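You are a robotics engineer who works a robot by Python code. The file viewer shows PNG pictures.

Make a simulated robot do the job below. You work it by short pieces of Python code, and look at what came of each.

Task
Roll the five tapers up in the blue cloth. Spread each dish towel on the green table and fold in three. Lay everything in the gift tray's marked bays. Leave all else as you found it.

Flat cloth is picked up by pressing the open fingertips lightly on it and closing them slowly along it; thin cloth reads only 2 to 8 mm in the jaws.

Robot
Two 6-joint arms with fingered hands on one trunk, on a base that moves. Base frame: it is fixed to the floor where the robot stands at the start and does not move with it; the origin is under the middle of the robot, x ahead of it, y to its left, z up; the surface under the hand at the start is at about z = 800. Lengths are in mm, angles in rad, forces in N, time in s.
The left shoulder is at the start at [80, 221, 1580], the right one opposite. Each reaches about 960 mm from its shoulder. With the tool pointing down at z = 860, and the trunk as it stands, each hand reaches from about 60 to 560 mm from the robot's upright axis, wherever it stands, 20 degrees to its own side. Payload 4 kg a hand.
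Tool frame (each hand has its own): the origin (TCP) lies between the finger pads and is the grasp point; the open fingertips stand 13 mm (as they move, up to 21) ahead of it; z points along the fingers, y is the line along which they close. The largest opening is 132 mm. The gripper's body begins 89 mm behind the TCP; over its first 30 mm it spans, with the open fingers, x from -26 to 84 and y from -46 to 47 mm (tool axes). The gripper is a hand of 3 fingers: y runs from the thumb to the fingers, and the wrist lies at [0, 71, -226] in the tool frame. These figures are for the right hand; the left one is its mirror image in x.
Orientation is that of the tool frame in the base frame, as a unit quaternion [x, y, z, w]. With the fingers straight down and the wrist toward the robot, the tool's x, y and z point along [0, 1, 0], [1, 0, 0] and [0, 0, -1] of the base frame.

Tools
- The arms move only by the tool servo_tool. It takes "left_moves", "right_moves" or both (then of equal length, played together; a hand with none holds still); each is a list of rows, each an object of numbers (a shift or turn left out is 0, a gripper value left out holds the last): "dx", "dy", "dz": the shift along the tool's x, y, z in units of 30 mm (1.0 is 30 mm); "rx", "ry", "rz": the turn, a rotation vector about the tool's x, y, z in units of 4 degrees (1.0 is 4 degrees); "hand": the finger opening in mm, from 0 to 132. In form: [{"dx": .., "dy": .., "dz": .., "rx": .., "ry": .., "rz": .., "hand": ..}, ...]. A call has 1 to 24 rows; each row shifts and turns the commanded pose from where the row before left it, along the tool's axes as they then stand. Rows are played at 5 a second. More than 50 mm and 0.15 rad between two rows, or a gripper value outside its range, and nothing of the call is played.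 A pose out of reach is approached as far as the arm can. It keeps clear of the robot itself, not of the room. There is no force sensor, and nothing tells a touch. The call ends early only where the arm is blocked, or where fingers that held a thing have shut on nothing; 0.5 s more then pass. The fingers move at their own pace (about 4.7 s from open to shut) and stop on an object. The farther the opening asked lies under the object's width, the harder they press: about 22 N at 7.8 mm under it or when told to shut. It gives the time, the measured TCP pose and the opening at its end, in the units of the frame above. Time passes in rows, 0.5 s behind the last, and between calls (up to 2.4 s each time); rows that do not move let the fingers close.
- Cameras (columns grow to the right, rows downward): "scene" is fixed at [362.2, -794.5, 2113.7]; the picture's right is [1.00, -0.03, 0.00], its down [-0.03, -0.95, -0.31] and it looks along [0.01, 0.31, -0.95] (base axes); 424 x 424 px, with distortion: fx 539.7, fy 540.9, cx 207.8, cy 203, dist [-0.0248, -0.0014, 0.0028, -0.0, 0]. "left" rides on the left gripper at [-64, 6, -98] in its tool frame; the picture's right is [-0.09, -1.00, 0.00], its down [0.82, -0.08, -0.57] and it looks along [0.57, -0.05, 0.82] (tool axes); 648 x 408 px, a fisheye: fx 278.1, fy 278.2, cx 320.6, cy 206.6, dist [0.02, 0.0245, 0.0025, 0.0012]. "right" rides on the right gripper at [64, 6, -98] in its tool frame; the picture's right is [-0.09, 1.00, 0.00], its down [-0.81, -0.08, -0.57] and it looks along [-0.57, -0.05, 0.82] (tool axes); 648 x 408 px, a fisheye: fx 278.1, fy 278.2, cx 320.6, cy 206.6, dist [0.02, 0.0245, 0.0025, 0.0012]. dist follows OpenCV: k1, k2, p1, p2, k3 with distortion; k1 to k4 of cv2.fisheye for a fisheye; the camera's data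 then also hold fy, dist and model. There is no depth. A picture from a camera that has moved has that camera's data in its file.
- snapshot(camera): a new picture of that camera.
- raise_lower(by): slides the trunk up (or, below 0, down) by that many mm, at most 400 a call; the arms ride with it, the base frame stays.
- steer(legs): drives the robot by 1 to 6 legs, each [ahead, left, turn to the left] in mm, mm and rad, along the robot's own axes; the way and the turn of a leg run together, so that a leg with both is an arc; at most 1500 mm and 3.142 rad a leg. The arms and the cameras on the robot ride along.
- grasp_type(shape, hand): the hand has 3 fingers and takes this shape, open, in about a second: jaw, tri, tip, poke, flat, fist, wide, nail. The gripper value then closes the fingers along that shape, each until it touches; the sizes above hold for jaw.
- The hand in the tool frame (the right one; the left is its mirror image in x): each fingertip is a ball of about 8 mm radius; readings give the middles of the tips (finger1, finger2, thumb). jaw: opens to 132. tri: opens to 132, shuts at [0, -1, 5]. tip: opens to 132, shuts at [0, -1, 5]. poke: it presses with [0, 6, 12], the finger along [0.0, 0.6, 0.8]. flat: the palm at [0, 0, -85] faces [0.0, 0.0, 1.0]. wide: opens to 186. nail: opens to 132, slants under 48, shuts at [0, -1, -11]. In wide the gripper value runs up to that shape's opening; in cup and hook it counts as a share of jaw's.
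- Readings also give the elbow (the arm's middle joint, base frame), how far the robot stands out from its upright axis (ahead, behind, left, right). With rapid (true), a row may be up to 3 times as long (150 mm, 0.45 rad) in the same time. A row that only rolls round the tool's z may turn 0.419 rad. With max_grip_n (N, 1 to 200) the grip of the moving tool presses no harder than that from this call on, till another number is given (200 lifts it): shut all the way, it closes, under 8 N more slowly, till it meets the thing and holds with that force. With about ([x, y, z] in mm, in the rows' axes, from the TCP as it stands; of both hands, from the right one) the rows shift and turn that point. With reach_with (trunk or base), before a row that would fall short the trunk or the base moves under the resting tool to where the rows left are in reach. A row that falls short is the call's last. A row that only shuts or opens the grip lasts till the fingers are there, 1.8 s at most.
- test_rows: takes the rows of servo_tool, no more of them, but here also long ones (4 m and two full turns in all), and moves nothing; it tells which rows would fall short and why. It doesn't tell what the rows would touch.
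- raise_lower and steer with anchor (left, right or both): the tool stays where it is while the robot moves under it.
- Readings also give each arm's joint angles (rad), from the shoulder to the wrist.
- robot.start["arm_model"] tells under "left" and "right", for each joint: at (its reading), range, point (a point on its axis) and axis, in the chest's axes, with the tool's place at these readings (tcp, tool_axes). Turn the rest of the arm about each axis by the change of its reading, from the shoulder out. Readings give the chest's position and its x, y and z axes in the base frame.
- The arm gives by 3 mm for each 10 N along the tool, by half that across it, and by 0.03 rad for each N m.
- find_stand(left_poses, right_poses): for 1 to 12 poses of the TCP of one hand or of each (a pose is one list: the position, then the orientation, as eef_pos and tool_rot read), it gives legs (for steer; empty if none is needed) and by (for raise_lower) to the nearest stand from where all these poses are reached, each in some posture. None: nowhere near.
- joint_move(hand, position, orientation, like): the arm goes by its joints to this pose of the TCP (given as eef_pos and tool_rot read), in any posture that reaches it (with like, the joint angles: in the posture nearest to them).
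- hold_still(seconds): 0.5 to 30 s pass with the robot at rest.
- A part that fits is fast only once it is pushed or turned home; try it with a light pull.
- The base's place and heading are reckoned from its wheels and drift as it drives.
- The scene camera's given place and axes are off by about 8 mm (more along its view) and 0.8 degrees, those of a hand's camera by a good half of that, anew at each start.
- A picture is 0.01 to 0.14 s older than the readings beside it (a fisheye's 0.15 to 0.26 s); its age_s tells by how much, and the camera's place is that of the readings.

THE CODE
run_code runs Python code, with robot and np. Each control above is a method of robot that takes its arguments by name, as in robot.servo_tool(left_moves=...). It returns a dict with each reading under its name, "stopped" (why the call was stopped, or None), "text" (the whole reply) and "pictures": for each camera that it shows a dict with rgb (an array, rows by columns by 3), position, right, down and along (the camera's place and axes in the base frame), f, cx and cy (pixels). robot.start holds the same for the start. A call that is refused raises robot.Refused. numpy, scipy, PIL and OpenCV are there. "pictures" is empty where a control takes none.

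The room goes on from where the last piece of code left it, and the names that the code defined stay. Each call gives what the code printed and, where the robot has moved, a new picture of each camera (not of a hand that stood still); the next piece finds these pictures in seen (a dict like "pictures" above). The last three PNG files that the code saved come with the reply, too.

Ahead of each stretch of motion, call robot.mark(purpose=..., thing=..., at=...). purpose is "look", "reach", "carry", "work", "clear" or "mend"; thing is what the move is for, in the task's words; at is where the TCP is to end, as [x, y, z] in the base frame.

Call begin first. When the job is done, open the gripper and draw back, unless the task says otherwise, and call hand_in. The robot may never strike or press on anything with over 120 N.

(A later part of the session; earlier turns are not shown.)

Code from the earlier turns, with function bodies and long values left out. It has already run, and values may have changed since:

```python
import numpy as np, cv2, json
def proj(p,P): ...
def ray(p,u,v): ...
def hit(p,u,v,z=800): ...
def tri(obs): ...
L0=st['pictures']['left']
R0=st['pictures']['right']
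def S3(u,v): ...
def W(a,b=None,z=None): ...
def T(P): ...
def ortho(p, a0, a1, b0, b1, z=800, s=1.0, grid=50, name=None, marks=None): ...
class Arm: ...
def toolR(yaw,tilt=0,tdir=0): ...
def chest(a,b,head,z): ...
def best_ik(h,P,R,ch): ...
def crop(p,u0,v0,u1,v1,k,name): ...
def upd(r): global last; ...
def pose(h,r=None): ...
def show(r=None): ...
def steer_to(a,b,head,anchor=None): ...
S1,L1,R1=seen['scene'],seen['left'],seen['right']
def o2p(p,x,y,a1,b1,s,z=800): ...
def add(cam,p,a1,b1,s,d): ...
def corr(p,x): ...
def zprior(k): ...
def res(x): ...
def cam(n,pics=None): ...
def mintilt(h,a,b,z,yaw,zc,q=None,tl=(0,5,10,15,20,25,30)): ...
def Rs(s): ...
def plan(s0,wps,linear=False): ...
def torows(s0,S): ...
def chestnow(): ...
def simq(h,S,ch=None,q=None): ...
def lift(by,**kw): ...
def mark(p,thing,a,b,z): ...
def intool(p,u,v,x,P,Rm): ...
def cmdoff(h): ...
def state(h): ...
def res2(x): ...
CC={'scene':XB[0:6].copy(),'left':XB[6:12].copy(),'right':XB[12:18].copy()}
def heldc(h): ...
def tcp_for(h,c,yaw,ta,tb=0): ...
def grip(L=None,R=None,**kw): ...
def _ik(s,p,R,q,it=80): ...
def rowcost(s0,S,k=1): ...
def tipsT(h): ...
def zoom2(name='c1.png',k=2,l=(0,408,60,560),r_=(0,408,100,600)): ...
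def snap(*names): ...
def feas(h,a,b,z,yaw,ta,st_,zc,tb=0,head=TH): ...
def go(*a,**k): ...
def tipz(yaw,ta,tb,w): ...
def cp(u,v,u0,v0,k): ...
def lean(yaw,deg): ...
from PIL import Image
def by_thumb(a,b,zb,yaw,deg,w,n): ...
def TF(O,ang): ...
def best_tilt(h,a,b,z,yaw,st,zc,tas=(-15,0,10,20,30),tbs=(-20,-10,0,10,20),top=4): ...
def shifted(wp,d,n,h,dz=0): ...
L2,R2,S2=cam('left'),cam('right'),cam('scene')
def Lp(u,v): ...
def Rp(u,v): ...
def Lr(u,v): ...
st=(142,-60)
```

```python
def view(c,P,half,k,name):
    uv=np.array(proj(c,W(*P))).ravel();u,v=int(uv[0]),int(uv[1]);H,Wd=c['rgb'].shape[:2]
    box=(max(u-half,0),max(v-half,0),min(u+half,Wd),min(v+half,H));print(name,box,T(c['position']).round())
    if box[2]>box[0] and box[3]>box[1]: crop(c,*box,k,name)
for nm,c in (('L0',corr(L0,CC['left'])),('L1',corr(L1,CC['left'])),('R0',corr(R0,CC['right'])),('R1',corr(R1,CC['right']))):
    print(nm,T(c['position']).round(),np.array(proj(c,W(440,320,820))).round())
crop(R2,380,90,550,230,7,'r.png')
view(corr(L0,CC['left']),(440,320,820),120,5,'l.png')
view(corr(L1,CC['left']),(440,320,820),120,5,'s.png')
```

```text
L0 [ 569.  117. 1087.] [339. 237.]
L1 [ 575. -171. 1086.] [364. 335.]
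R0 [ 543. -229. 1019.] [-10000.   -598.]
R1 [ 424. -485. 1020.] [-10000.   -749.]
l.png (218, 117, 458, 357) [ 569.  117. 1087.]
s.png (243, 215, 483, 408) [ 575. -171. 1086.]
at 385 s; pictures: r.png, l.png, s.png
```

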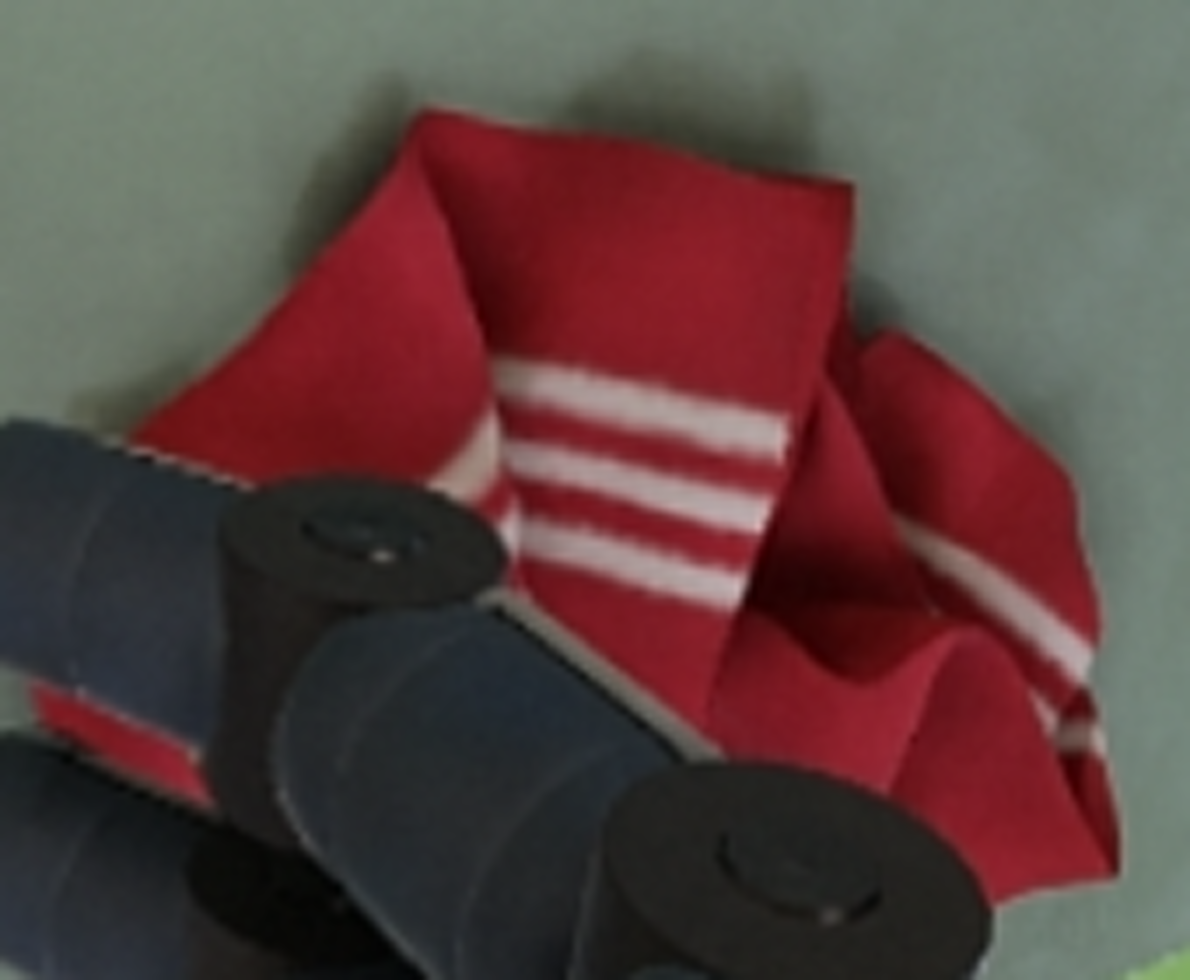

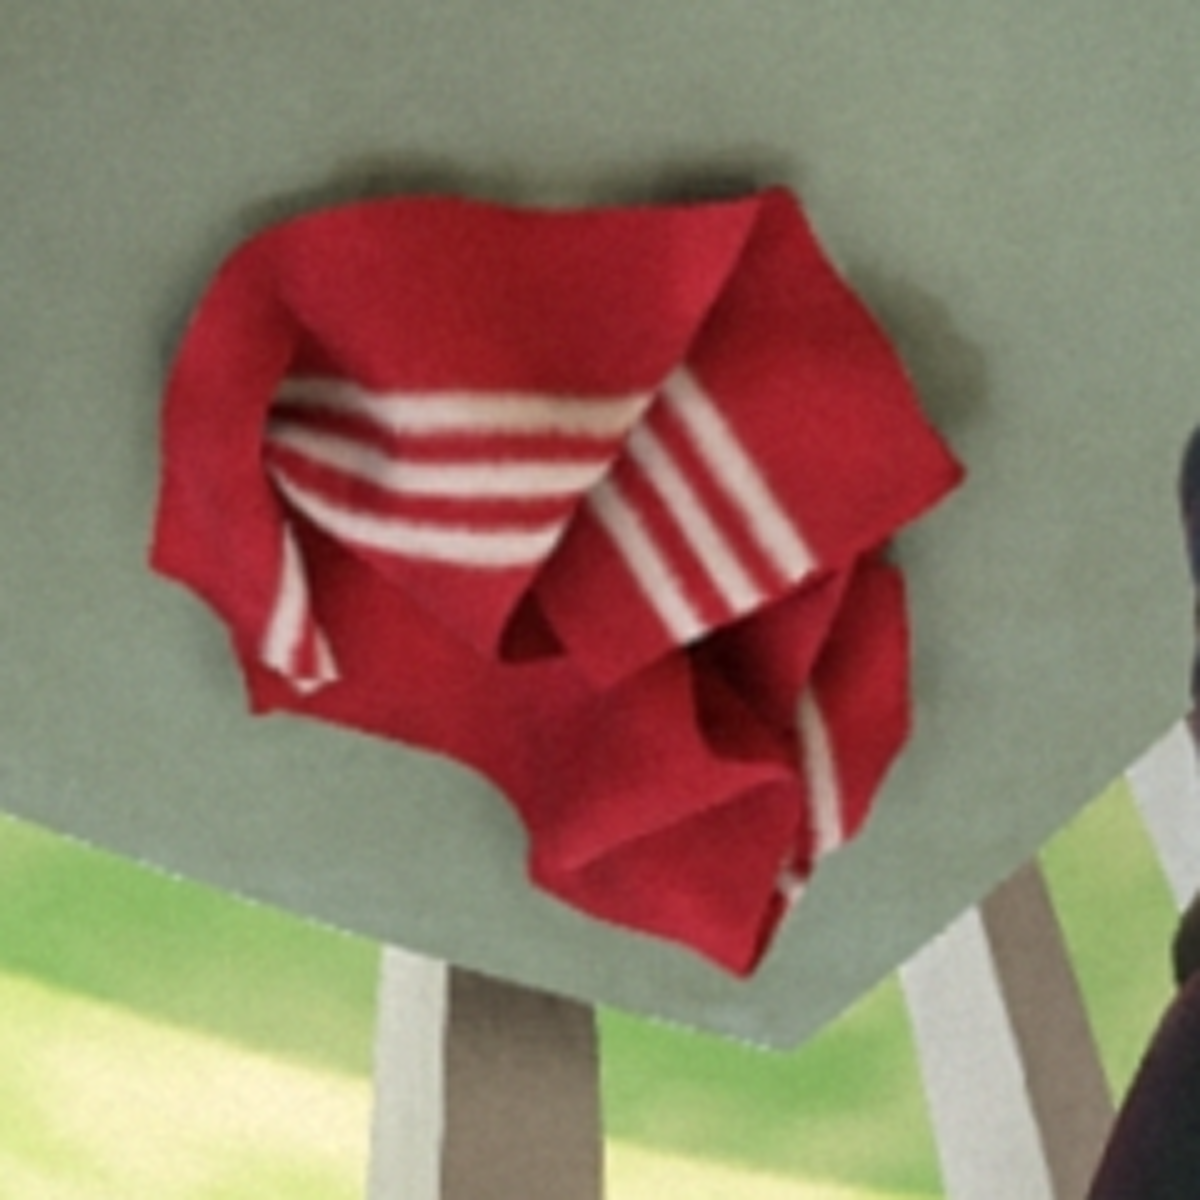

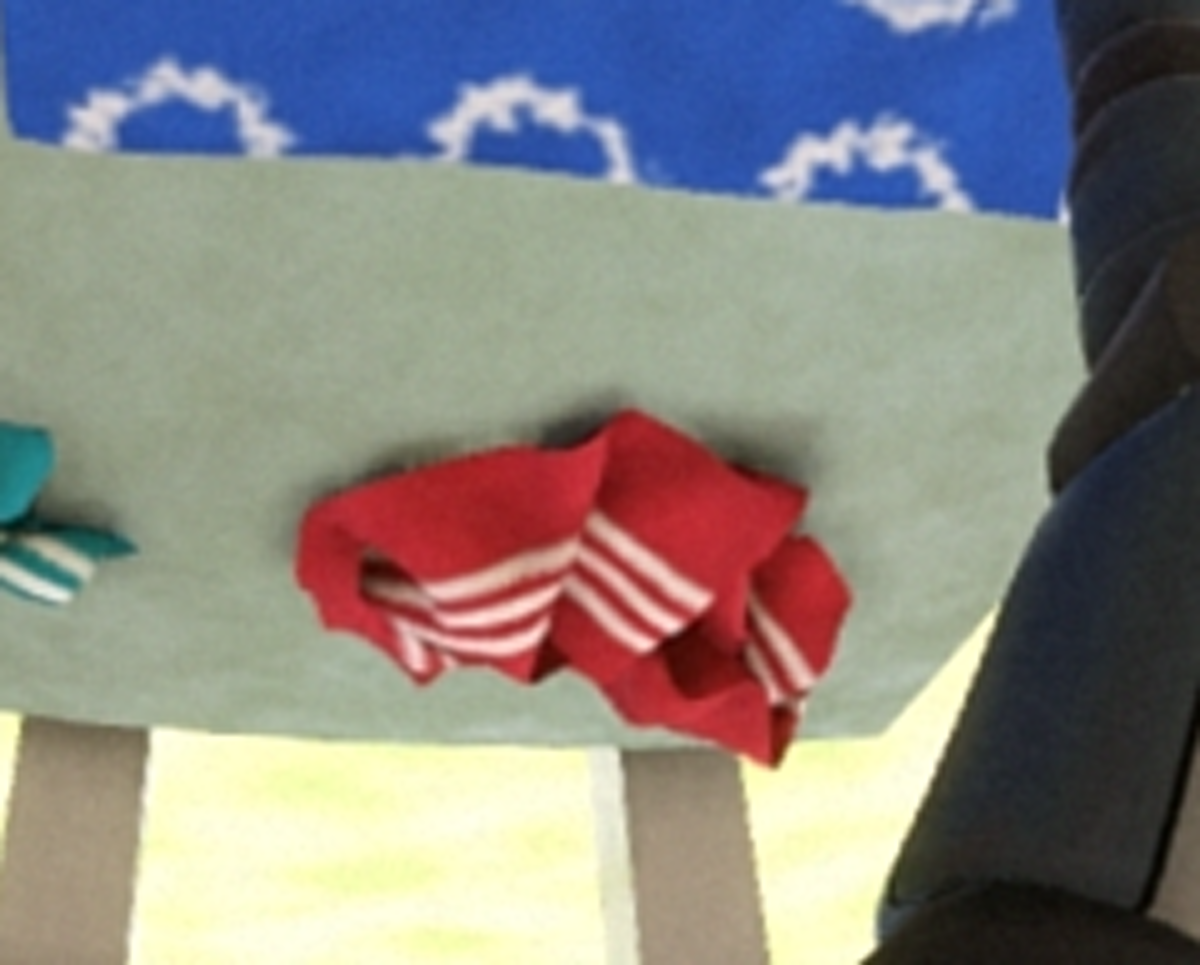

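```python
mark('reach','red dish towel',410,425,930)
go(L=[dict(n=8,a=410,b=425,z=935,yaw=-150,h=42)],R=[dict(n=8,a=520,b=170,z=985,yaw=105,tb=10)])
show()
snap('right','left')
L3,R3=cam('left'),cam('right')
Image.fromarray(seen['right']['rgb']).resize((1296,816),Image.LANCZOS).save('r.png')
Image.fromarray(seen['left']['rgb']).resize((1620,1020),Image.LANCZOS).save('l.png')
```

```text
SHORT: left hand out of reach, approached as far as the arm can row 7 (row 7: the arm would meet the robot's body; short by 7.0 mm and 0.0 rad)
left T [444.1 418.  953.1] yaw -152.1 z [-0.  0. -1.] w 43.7 q [0.286, -0.576, 2.08, -0.175, -0.822, -2.871]
right T [531.2 164.2 992.2] yaw 113.7 z [ 0.    0.15 -0.99] w 43.2 q [-0.82, 0.073, 1.67, -0.565, -1.888, -1.276]
t 387.2 base [174.1, 55.1, -0.371] chest [176.8, 54.8, 1575.1] stopped None
at 387 s; pictures: scene, right, left, r.png, l.png
```

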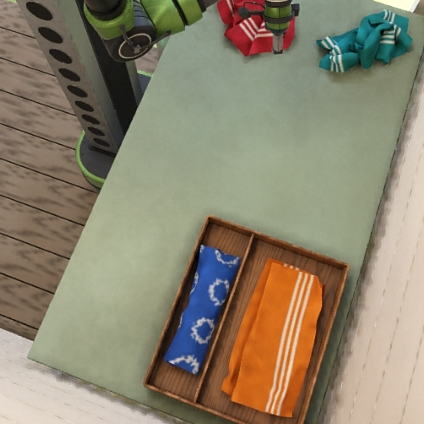

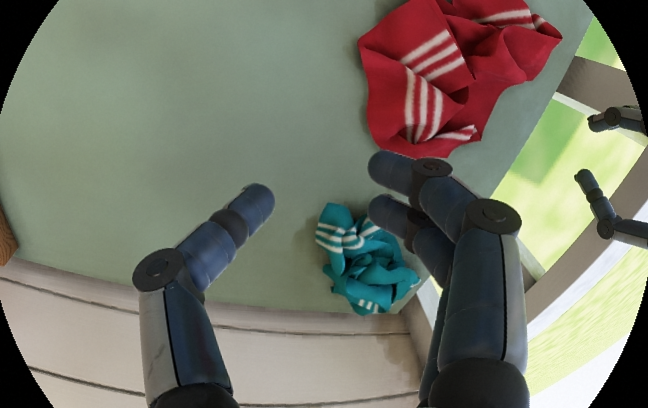

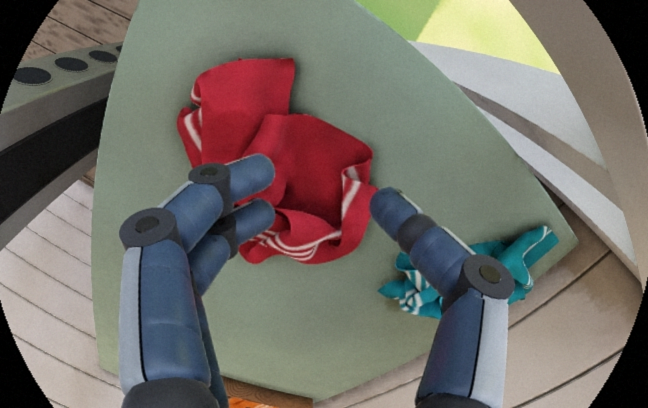

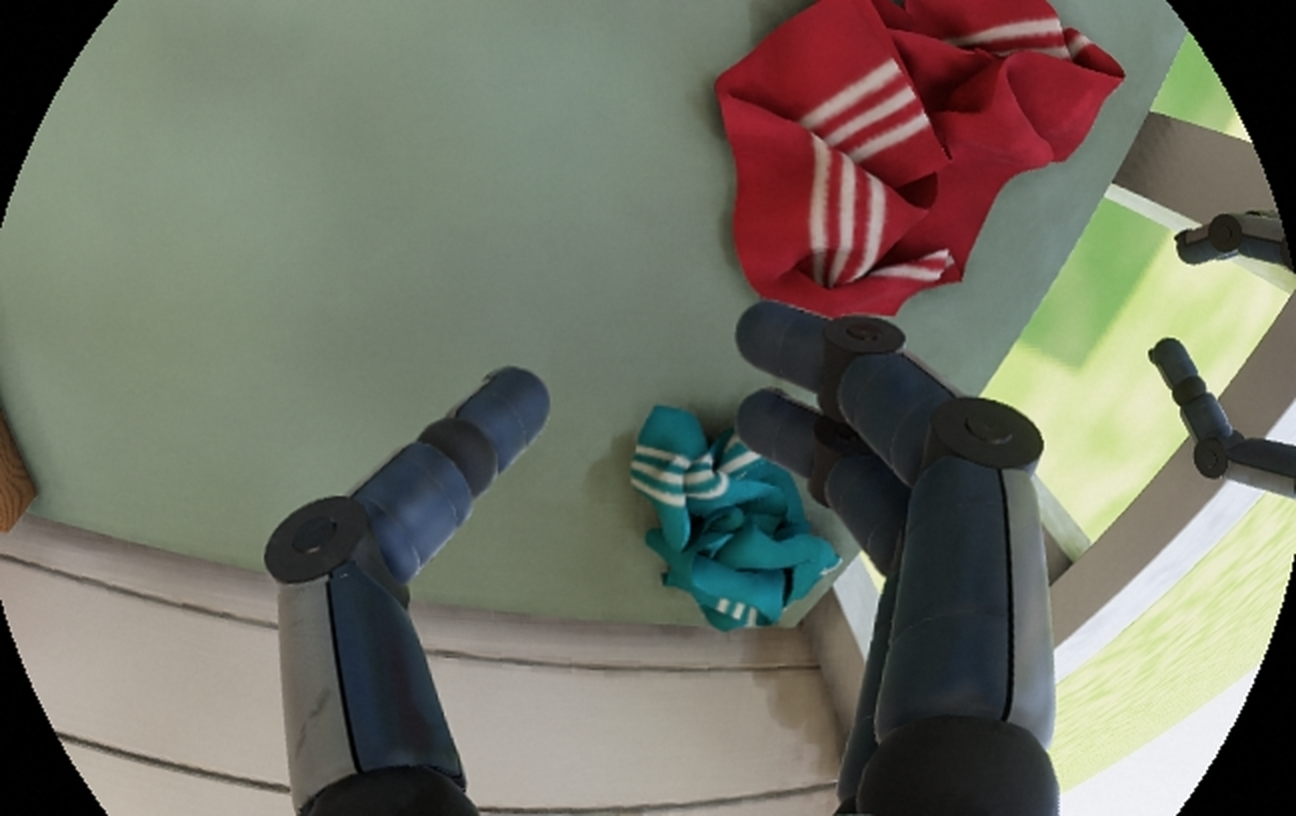

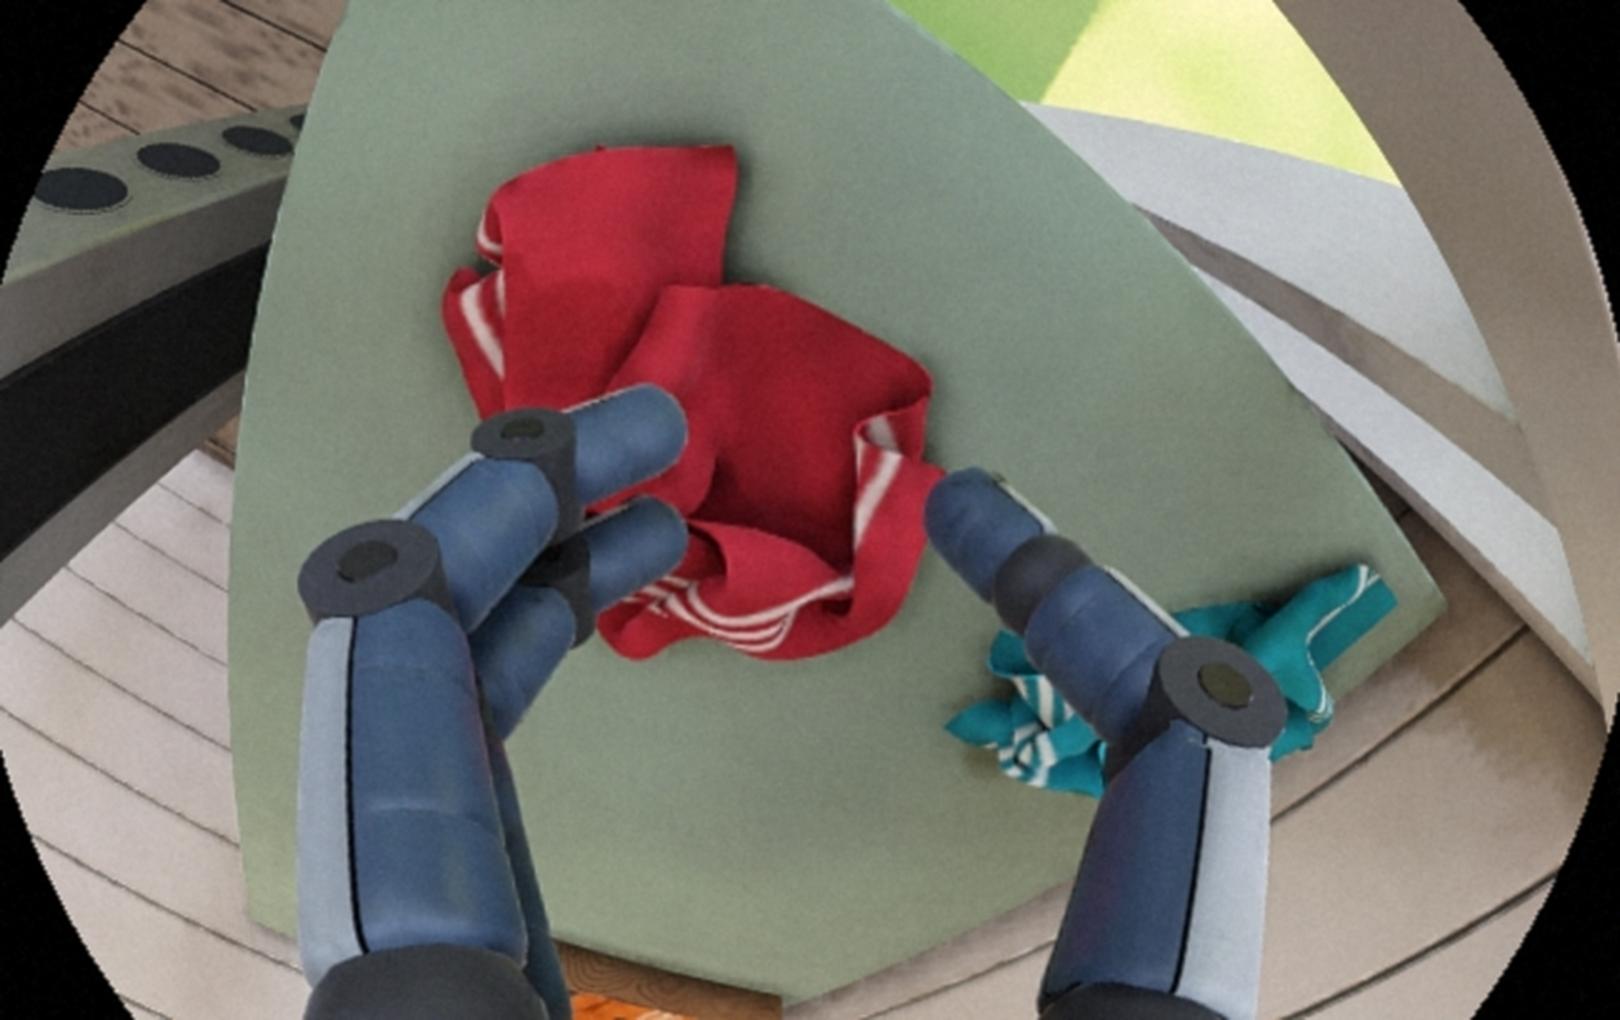

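```python
crop(L3,270,120,400,275,8,'l.png')
crop(R3,350,0,500,165,7,'r.png')
crop(L3,165,45,310,180,8,'s.png')
```

```text
at 387 s; pictures: l.png, r.png, s.png
```

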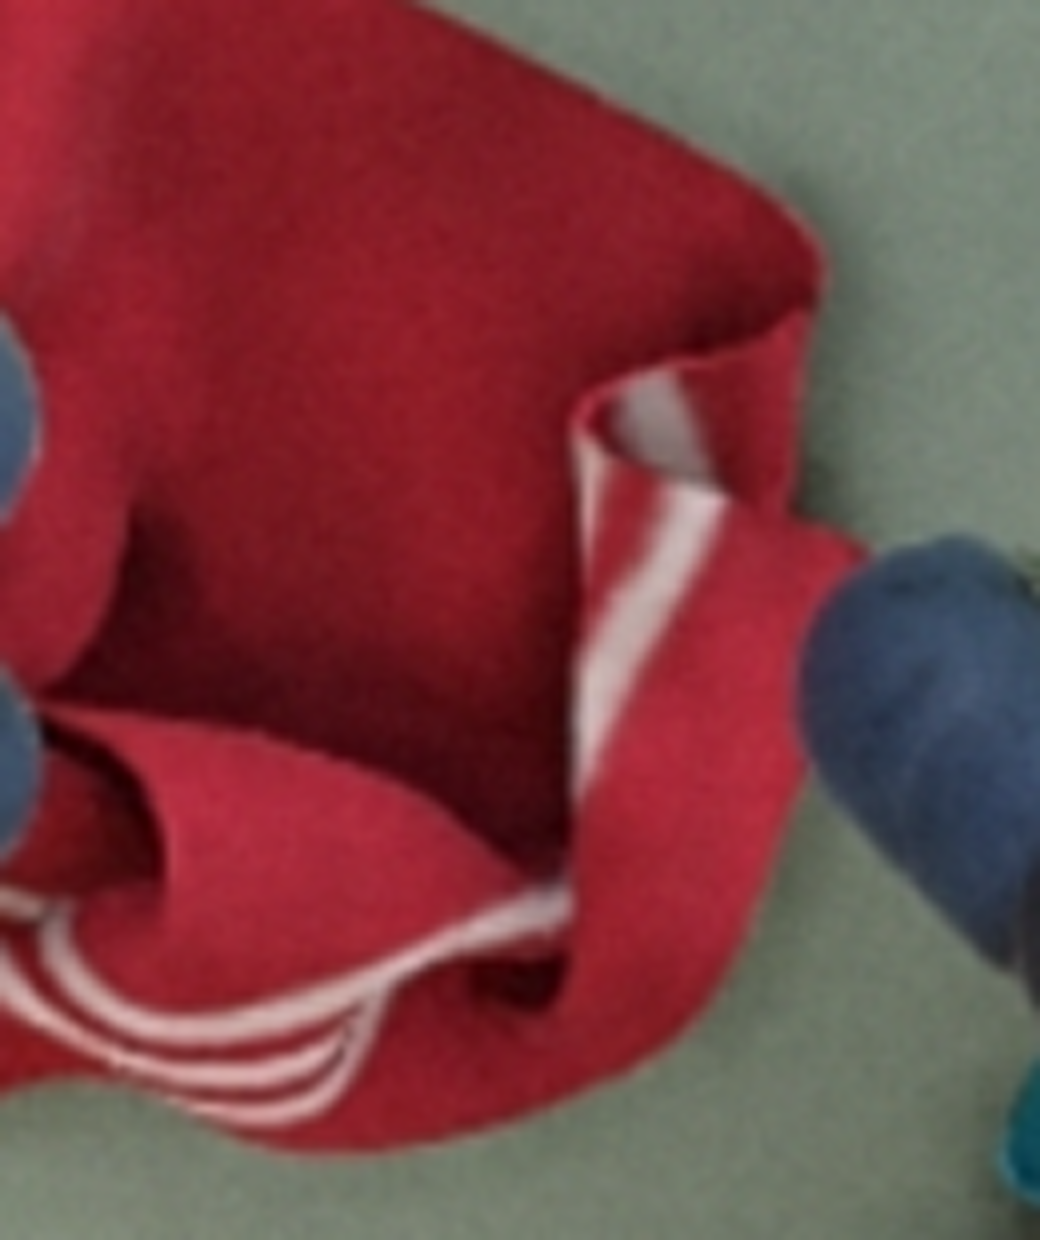

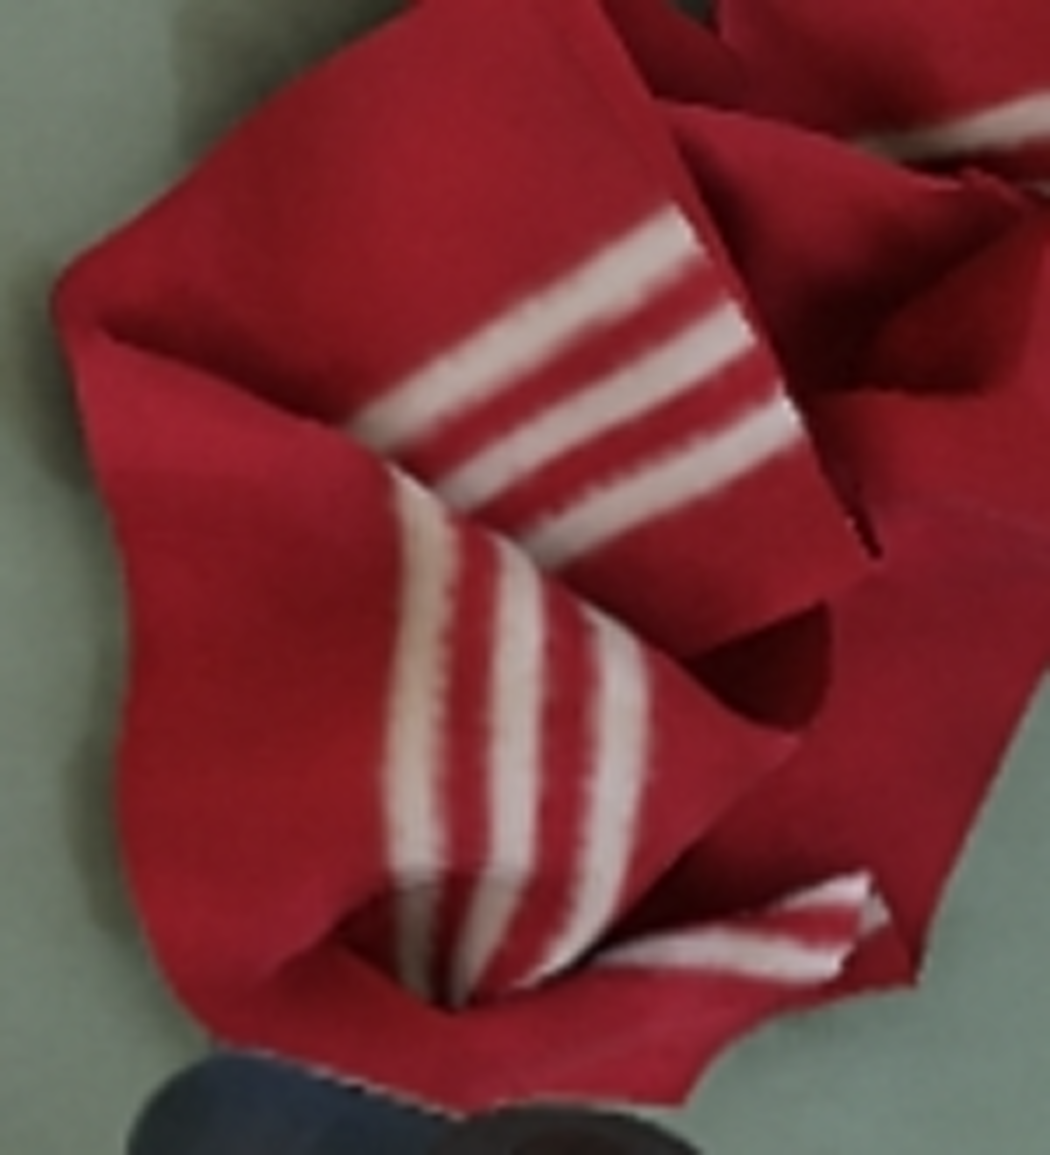

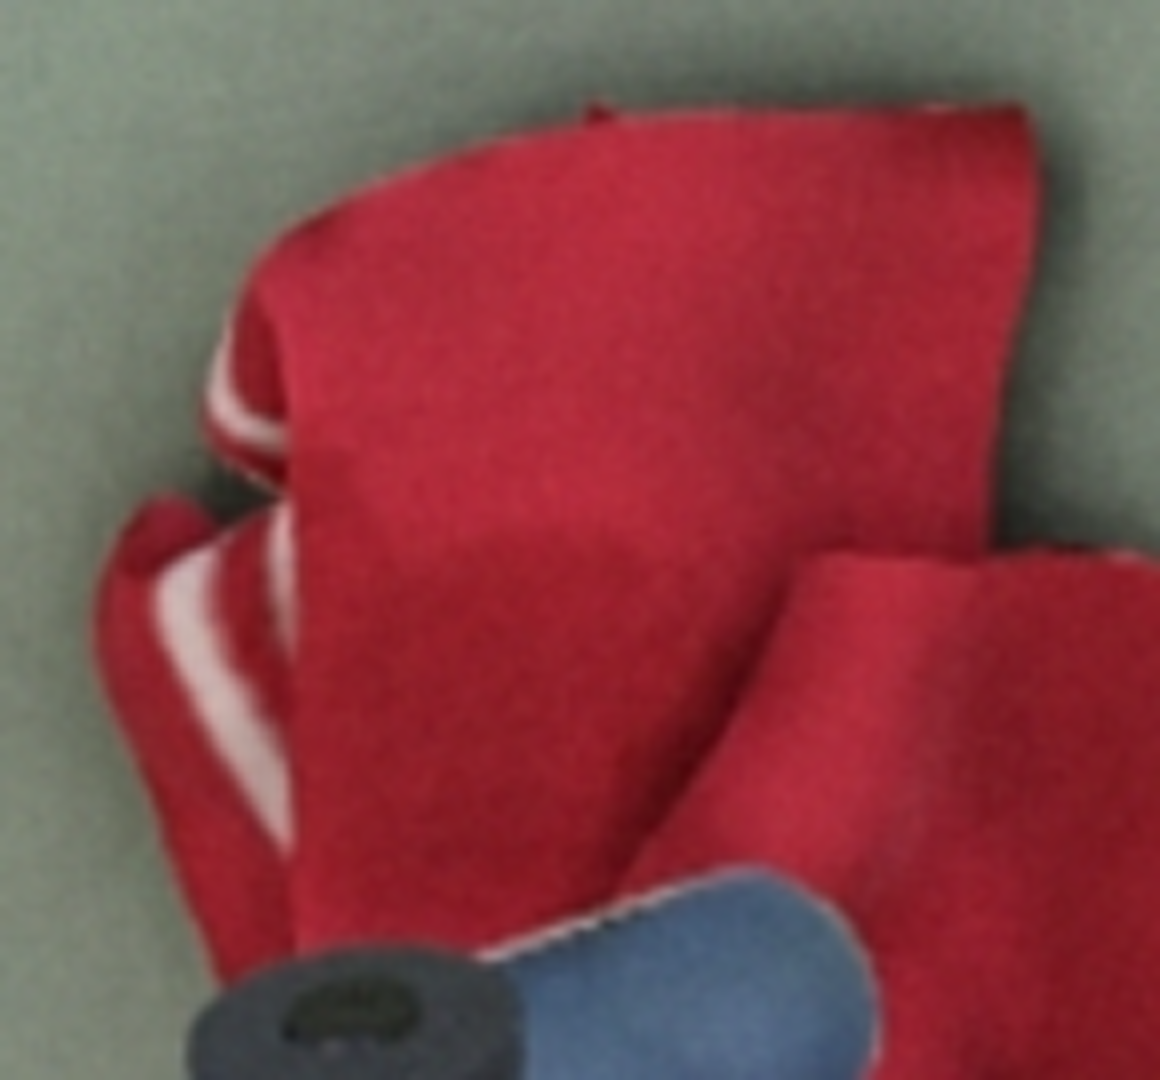

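```python
def R3p(u,v): return (R3,)+tuple(cp(u,v,350,0,7))
def L3p(u,v): return (L3,)+tuple(cp(u,v,270,120,8))
cL0=corr(L0,CC['left'])
def L0p(u,v): return (cL0,)+tuple(cp(u,v,218,117,5))
def t3(nm,obs):
    p,e=tri(obs);print(nm,T(p).round(1),[np.round(np.linalg.norm(x),1) for x in e]);return T(p)
t3('Q1',[R3p(878,560),Lr(450,645)])
t3('Q1',[R3p(878,560),Lr(450,645),L0p(597,690)])
t3('crest',[R3p(800,738),Lr(545,640),L3p(40,705)])
t3('stripe in',[R3p(795,420),Lr(378,735)])
t3('stripe mid',[R3p(745,320),Lr(343,778)])
t3('stripe out',[R3p(685,225),Lr(310,805)])
t3('Q2',[R3p(917,985),L3p(802,315)])
t3('Q2',[Lr(962,275),L3p(802,315)])
t3('RC2',[R3p(685,1105),Lr(1122,500)])
t3('crest2',[R3p(868,875),L3p(575,425),Lr(832,405)])
t3('stripe a',[R3p(838,965),L3p(700,490),Lr(912,425)])
t3('stripe c',[L3p(650,375),Lr(872,360)])
ortho(L2,380,540,240,440,z=850,s=5,name='l.png')
ortho(R3,380,540,240,440,z=850,s=5,name='r.png')
```

```text
Q1 [445.2 327.3 848.3] [np.float64(0.6), np.float64(0.6)]
Q1 [443.7 326.2 847.7] [np.float64(1.7), np.float64(1.6), np.float64(2.4)]
crest [463.6 330.7 845. ] [np.float64(9.7), np.float64(2.2), np.float64(10.7)]
stripe in [433.4 303.8 847.3] [np.float64(0.7), np.float64(0.7)]
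stripe mid [425.1 290.7 844.7] [np.float64(1.7), np.float64(1.4)]
stripe out [416.4 279.  839.6] [np.float64(1.4), np.float64(1.1)]
Q2 [506.8 408.  818. ] [np.float64(0.7), np.float64(1.0)]
Q2 [508.2 413.2 819.2] [np.float64(4.5), np.float64(5.1)]
RC2 [550.7 386.6 799.4] [np.float64(0.9), np.float64(1.0)]
crest2 [493.5 383.7 817.4] [np.float64(1.6), np.float64(2.8), np.float64(2.7)]
stripe a [510.2 386.  819.8] [np.float64(1.3), np.float64(2.9), np.float64(2.7)]
stripe c [498.5 394.2 817.1] [np.float64(3.0), np.float64(2.6)]
at 387 s; pictures: l.png, r.png
```

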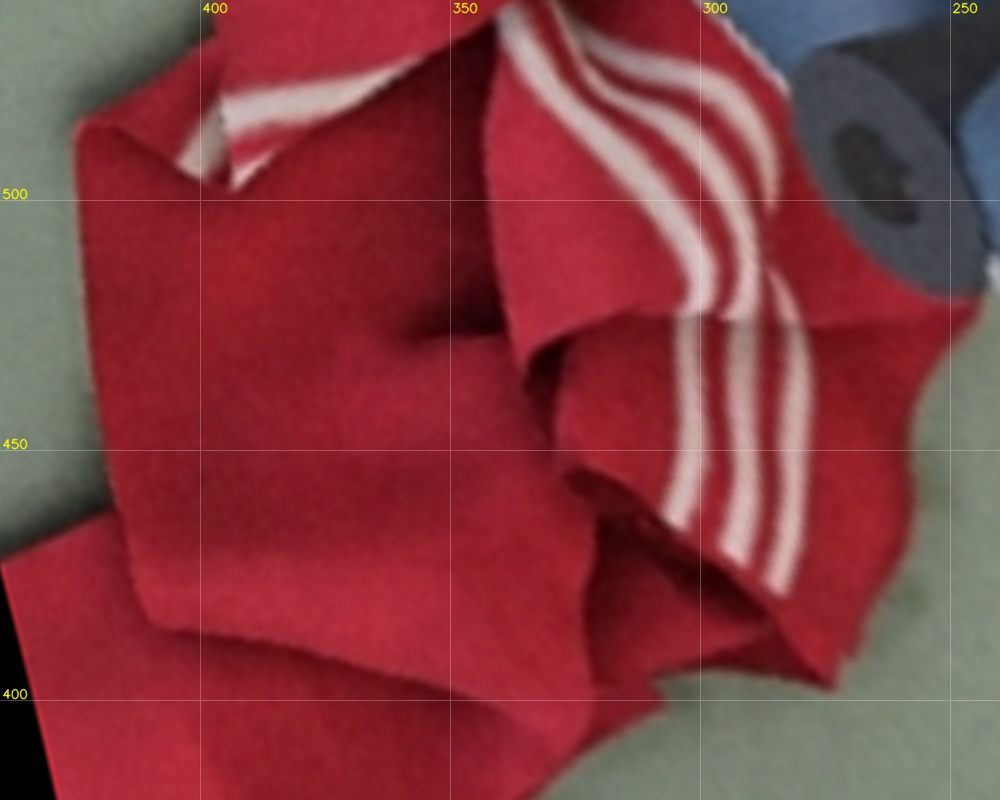

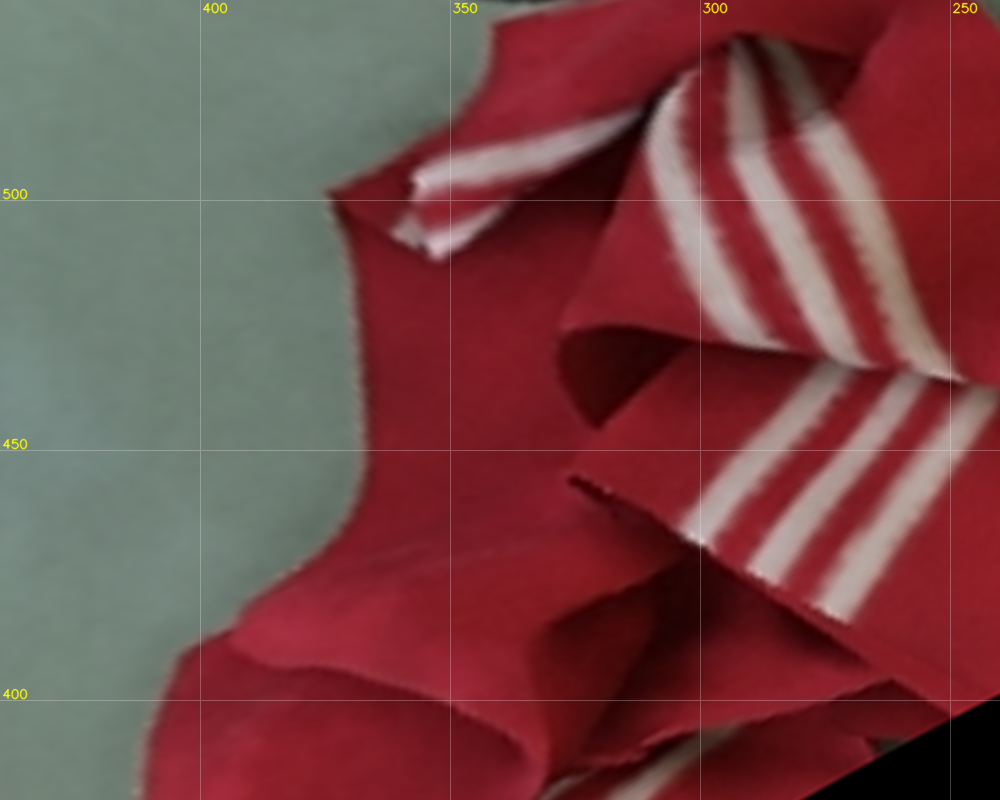

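```python
def R2p(u,v): return (R2,)+tuple(cp(u,v,380,90,7))
def L3q(u,v): return (L3,)+tuple(cp(u,v,165,45,8))
a=t3('H2 stripe end',[R2p(1085,668),L0p(833,848),L3q(188,565)])
k=t3('K',[R2p(1075,480),L0p(912,735)])
k2=t3('K2',[R2p(893,330),L0p(900,567)])
k3=t3('K3',[R2p(1100,650),L0p(848,840),L3q(165,497)])
for nm,P in (('a',a),('k',k),('k2',k2),('k3',k3)): print(nm,(np.array(proj(L3,W(*P))).ravel()-[165,45])*8)
crop(R3,420,0,580,100,8,'r.png')
ortho(L3,270,450,230,490,z=810,s=4,name='l.png')
ortho(cL0,270,450,230,490,z=810,s=4,name='s.png')
```

```text
H2 stripe end [343.9 364.1 838.3] [np.float64(1.8), np.float64(3.0), np.float64(3.4)]
K [346.7 316.5 836.6] [np.float64(2.3), np.float64(2.3)]
K2 [389.  267.  839.1] [np.float64(2.2), np.float64(2.3)]
K3 [335.9 366.3 831.8] [np.float64(2.3), np.float64(3.3), np.float64(4.2)]
a [157.3628671  563.23276769]
k [ 59.19384729 914.26679543]
k2 [ 238.56542392 1369.19051436]
k3 [128.14585487 495.23604139]
at 387 s; pictures: r.png, l.png, s.png
```

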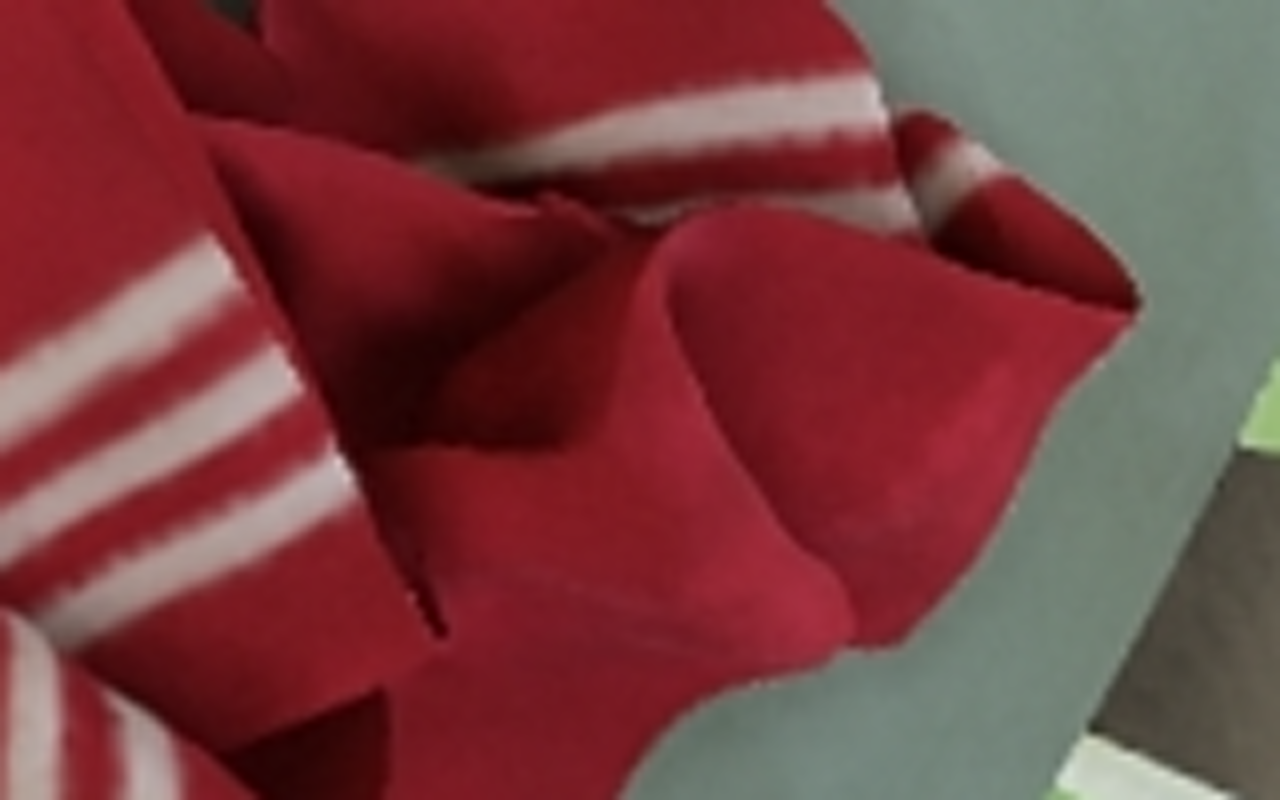

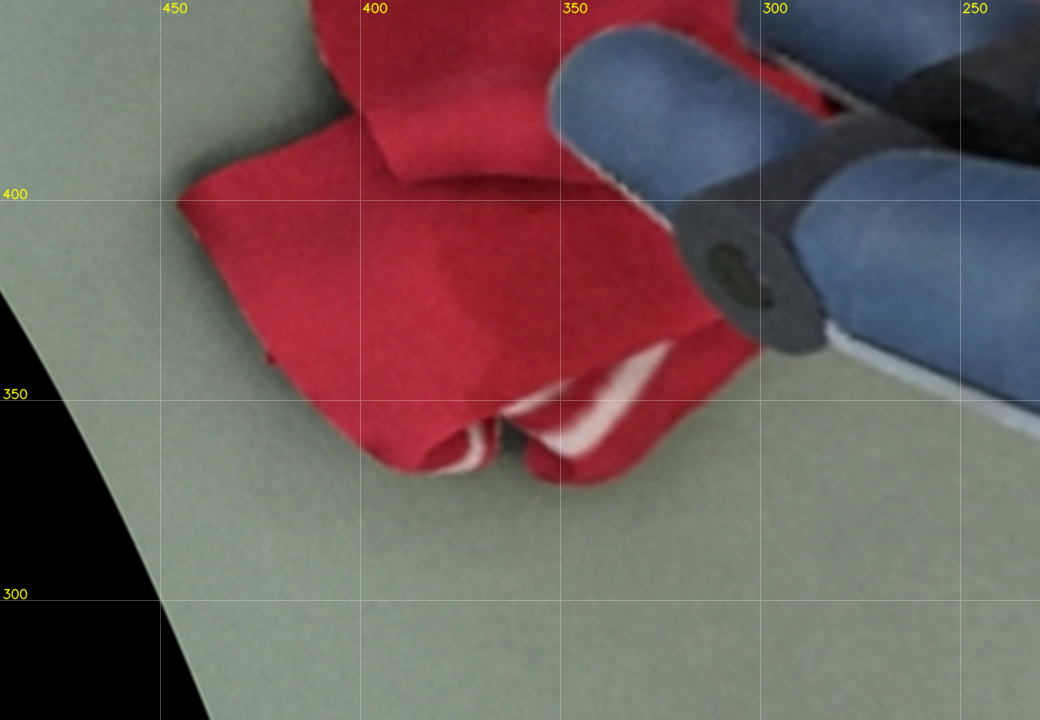

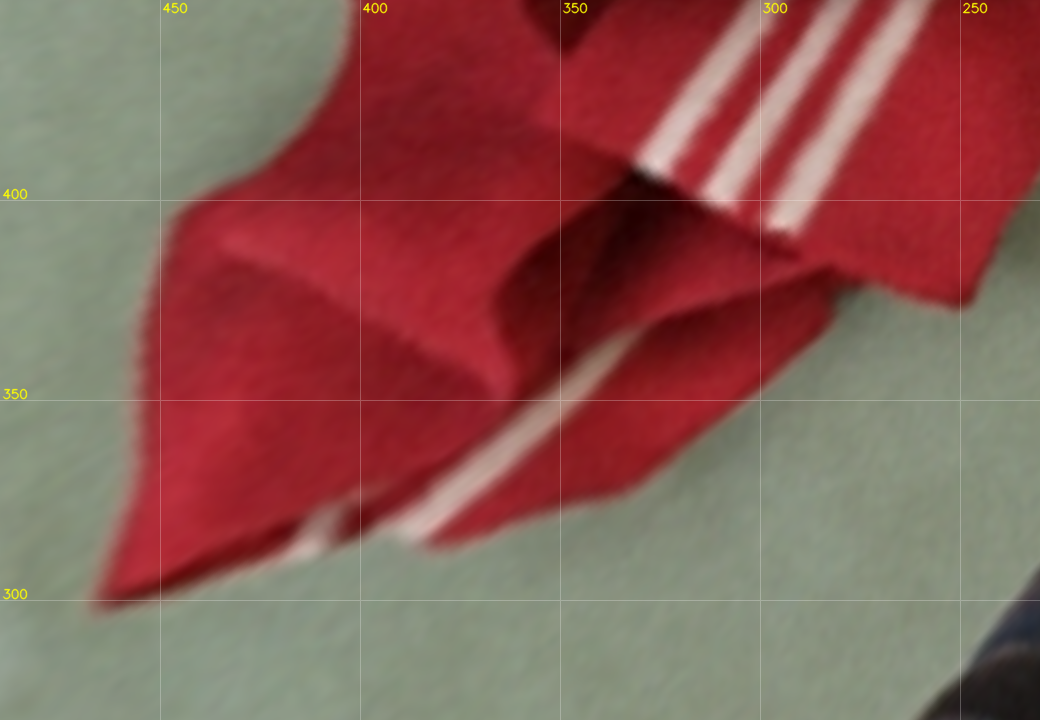

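```python
Lw=[dict(n=6,a=525,b=395,z=872,yaw=-140,h=42)]
Rw=[dict(n=8,a=405,b=170,z=915,yaw=60,tb=8,ta=0,h=42)]
go(L=Lw,R=Rw,dry=True)
print(feas('right',420,240,814,-31,0,(142,125),1575),feas('right',420,240,814,149,0,(142,125),1575),feas('right',420,220,900,20,0,(142,125),1575),feas('left',542,357,814,-80,0,(142,125),1575))
```

```text
left n 9 ikerr 0.1 at [] qmin [ 0.04 -0.54  1.66 -0.55 -0.86 -2.77] qmax [ 0.23 -0.3   2.03 -0.24 -0.83 -2.23] dq 0.12
right n 9 ikerr 27.3 at [2, 3, 4, 5, 6, 7, 8] qmin [-0.93 -0.04  1.52 -0.54 -2.01 -1.2 ] qmax [-0.82  0.07  1.65 -0.   -1.92 -0.14] dq 0.16
right hand would fall short: row 4, 5, 6, 7, 8 (row 4: joint 5 at its end (1 is at the shoulder); short by 20.0 mm and 0.14 rad; no clear posture reaches the last pose from here; it does with the base 200.0 mm ahead and 0.0 to the left; it does with the tool turned by [0.262, -0.035, 0.017] rad about the base axes; with reach_with the robot looks for a place from which the rows are in reach)

[-0.86  0.15  1.01  0.71 -1.36  1.18] [-1.22  0.16  1.   -0.7  -1.38 -1.16] None [-0.18 -0.02  1.21 -0.65 -1.5  -1.07]
at 387 s; pictures: scene
```

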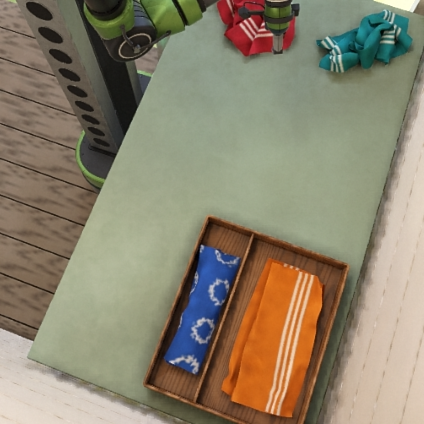

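```python
mark('reach','red dish towel: hem corners',525,395,872)
Lw=[dict(n=10,a=525,b=395,z=872,yaw=-140,h=42)]
Rw=[dict(n=3,a=490,b=165,z=955,yaw=95,tb=20,ta=12),dict(n=7,a=415,b=185,z=895,yaw=45,tb=18,ta=14,h=42)]
go(L=Lw,R=Rw)
show()
snap('right','left')
L4,R4=cam('left'),cam('right')
Image.fromarray(seen['right']['rgb']).resize((1620,1020),Image.LANCZOS).save('r.png')
Image.fromarray(seen['left']['rgb']).resize((1620,1020),Image.LANCZOS).save('l.png')
```

```text
left T [525.9 394.5 872.3] yaw -139.8 z [-0.  0. -1.] w 43.7 q [0.042, -0.307, 1.67, -0.55, -0.855, -2.231]
right T [415.3 183.9 894.7] yaw 44.6 z [ 0.24  0.31 -0.92] w 43.2 q [-0.963, -0.141, 1.623, 0.096, -1.77, 0.168]
t 389.8 base [174.1, 55.1, -0.371] chest [177.0, 54.6, 1575.1] stopped None
at 390 s; pictures: scene, right, left, r.png, l.png
```

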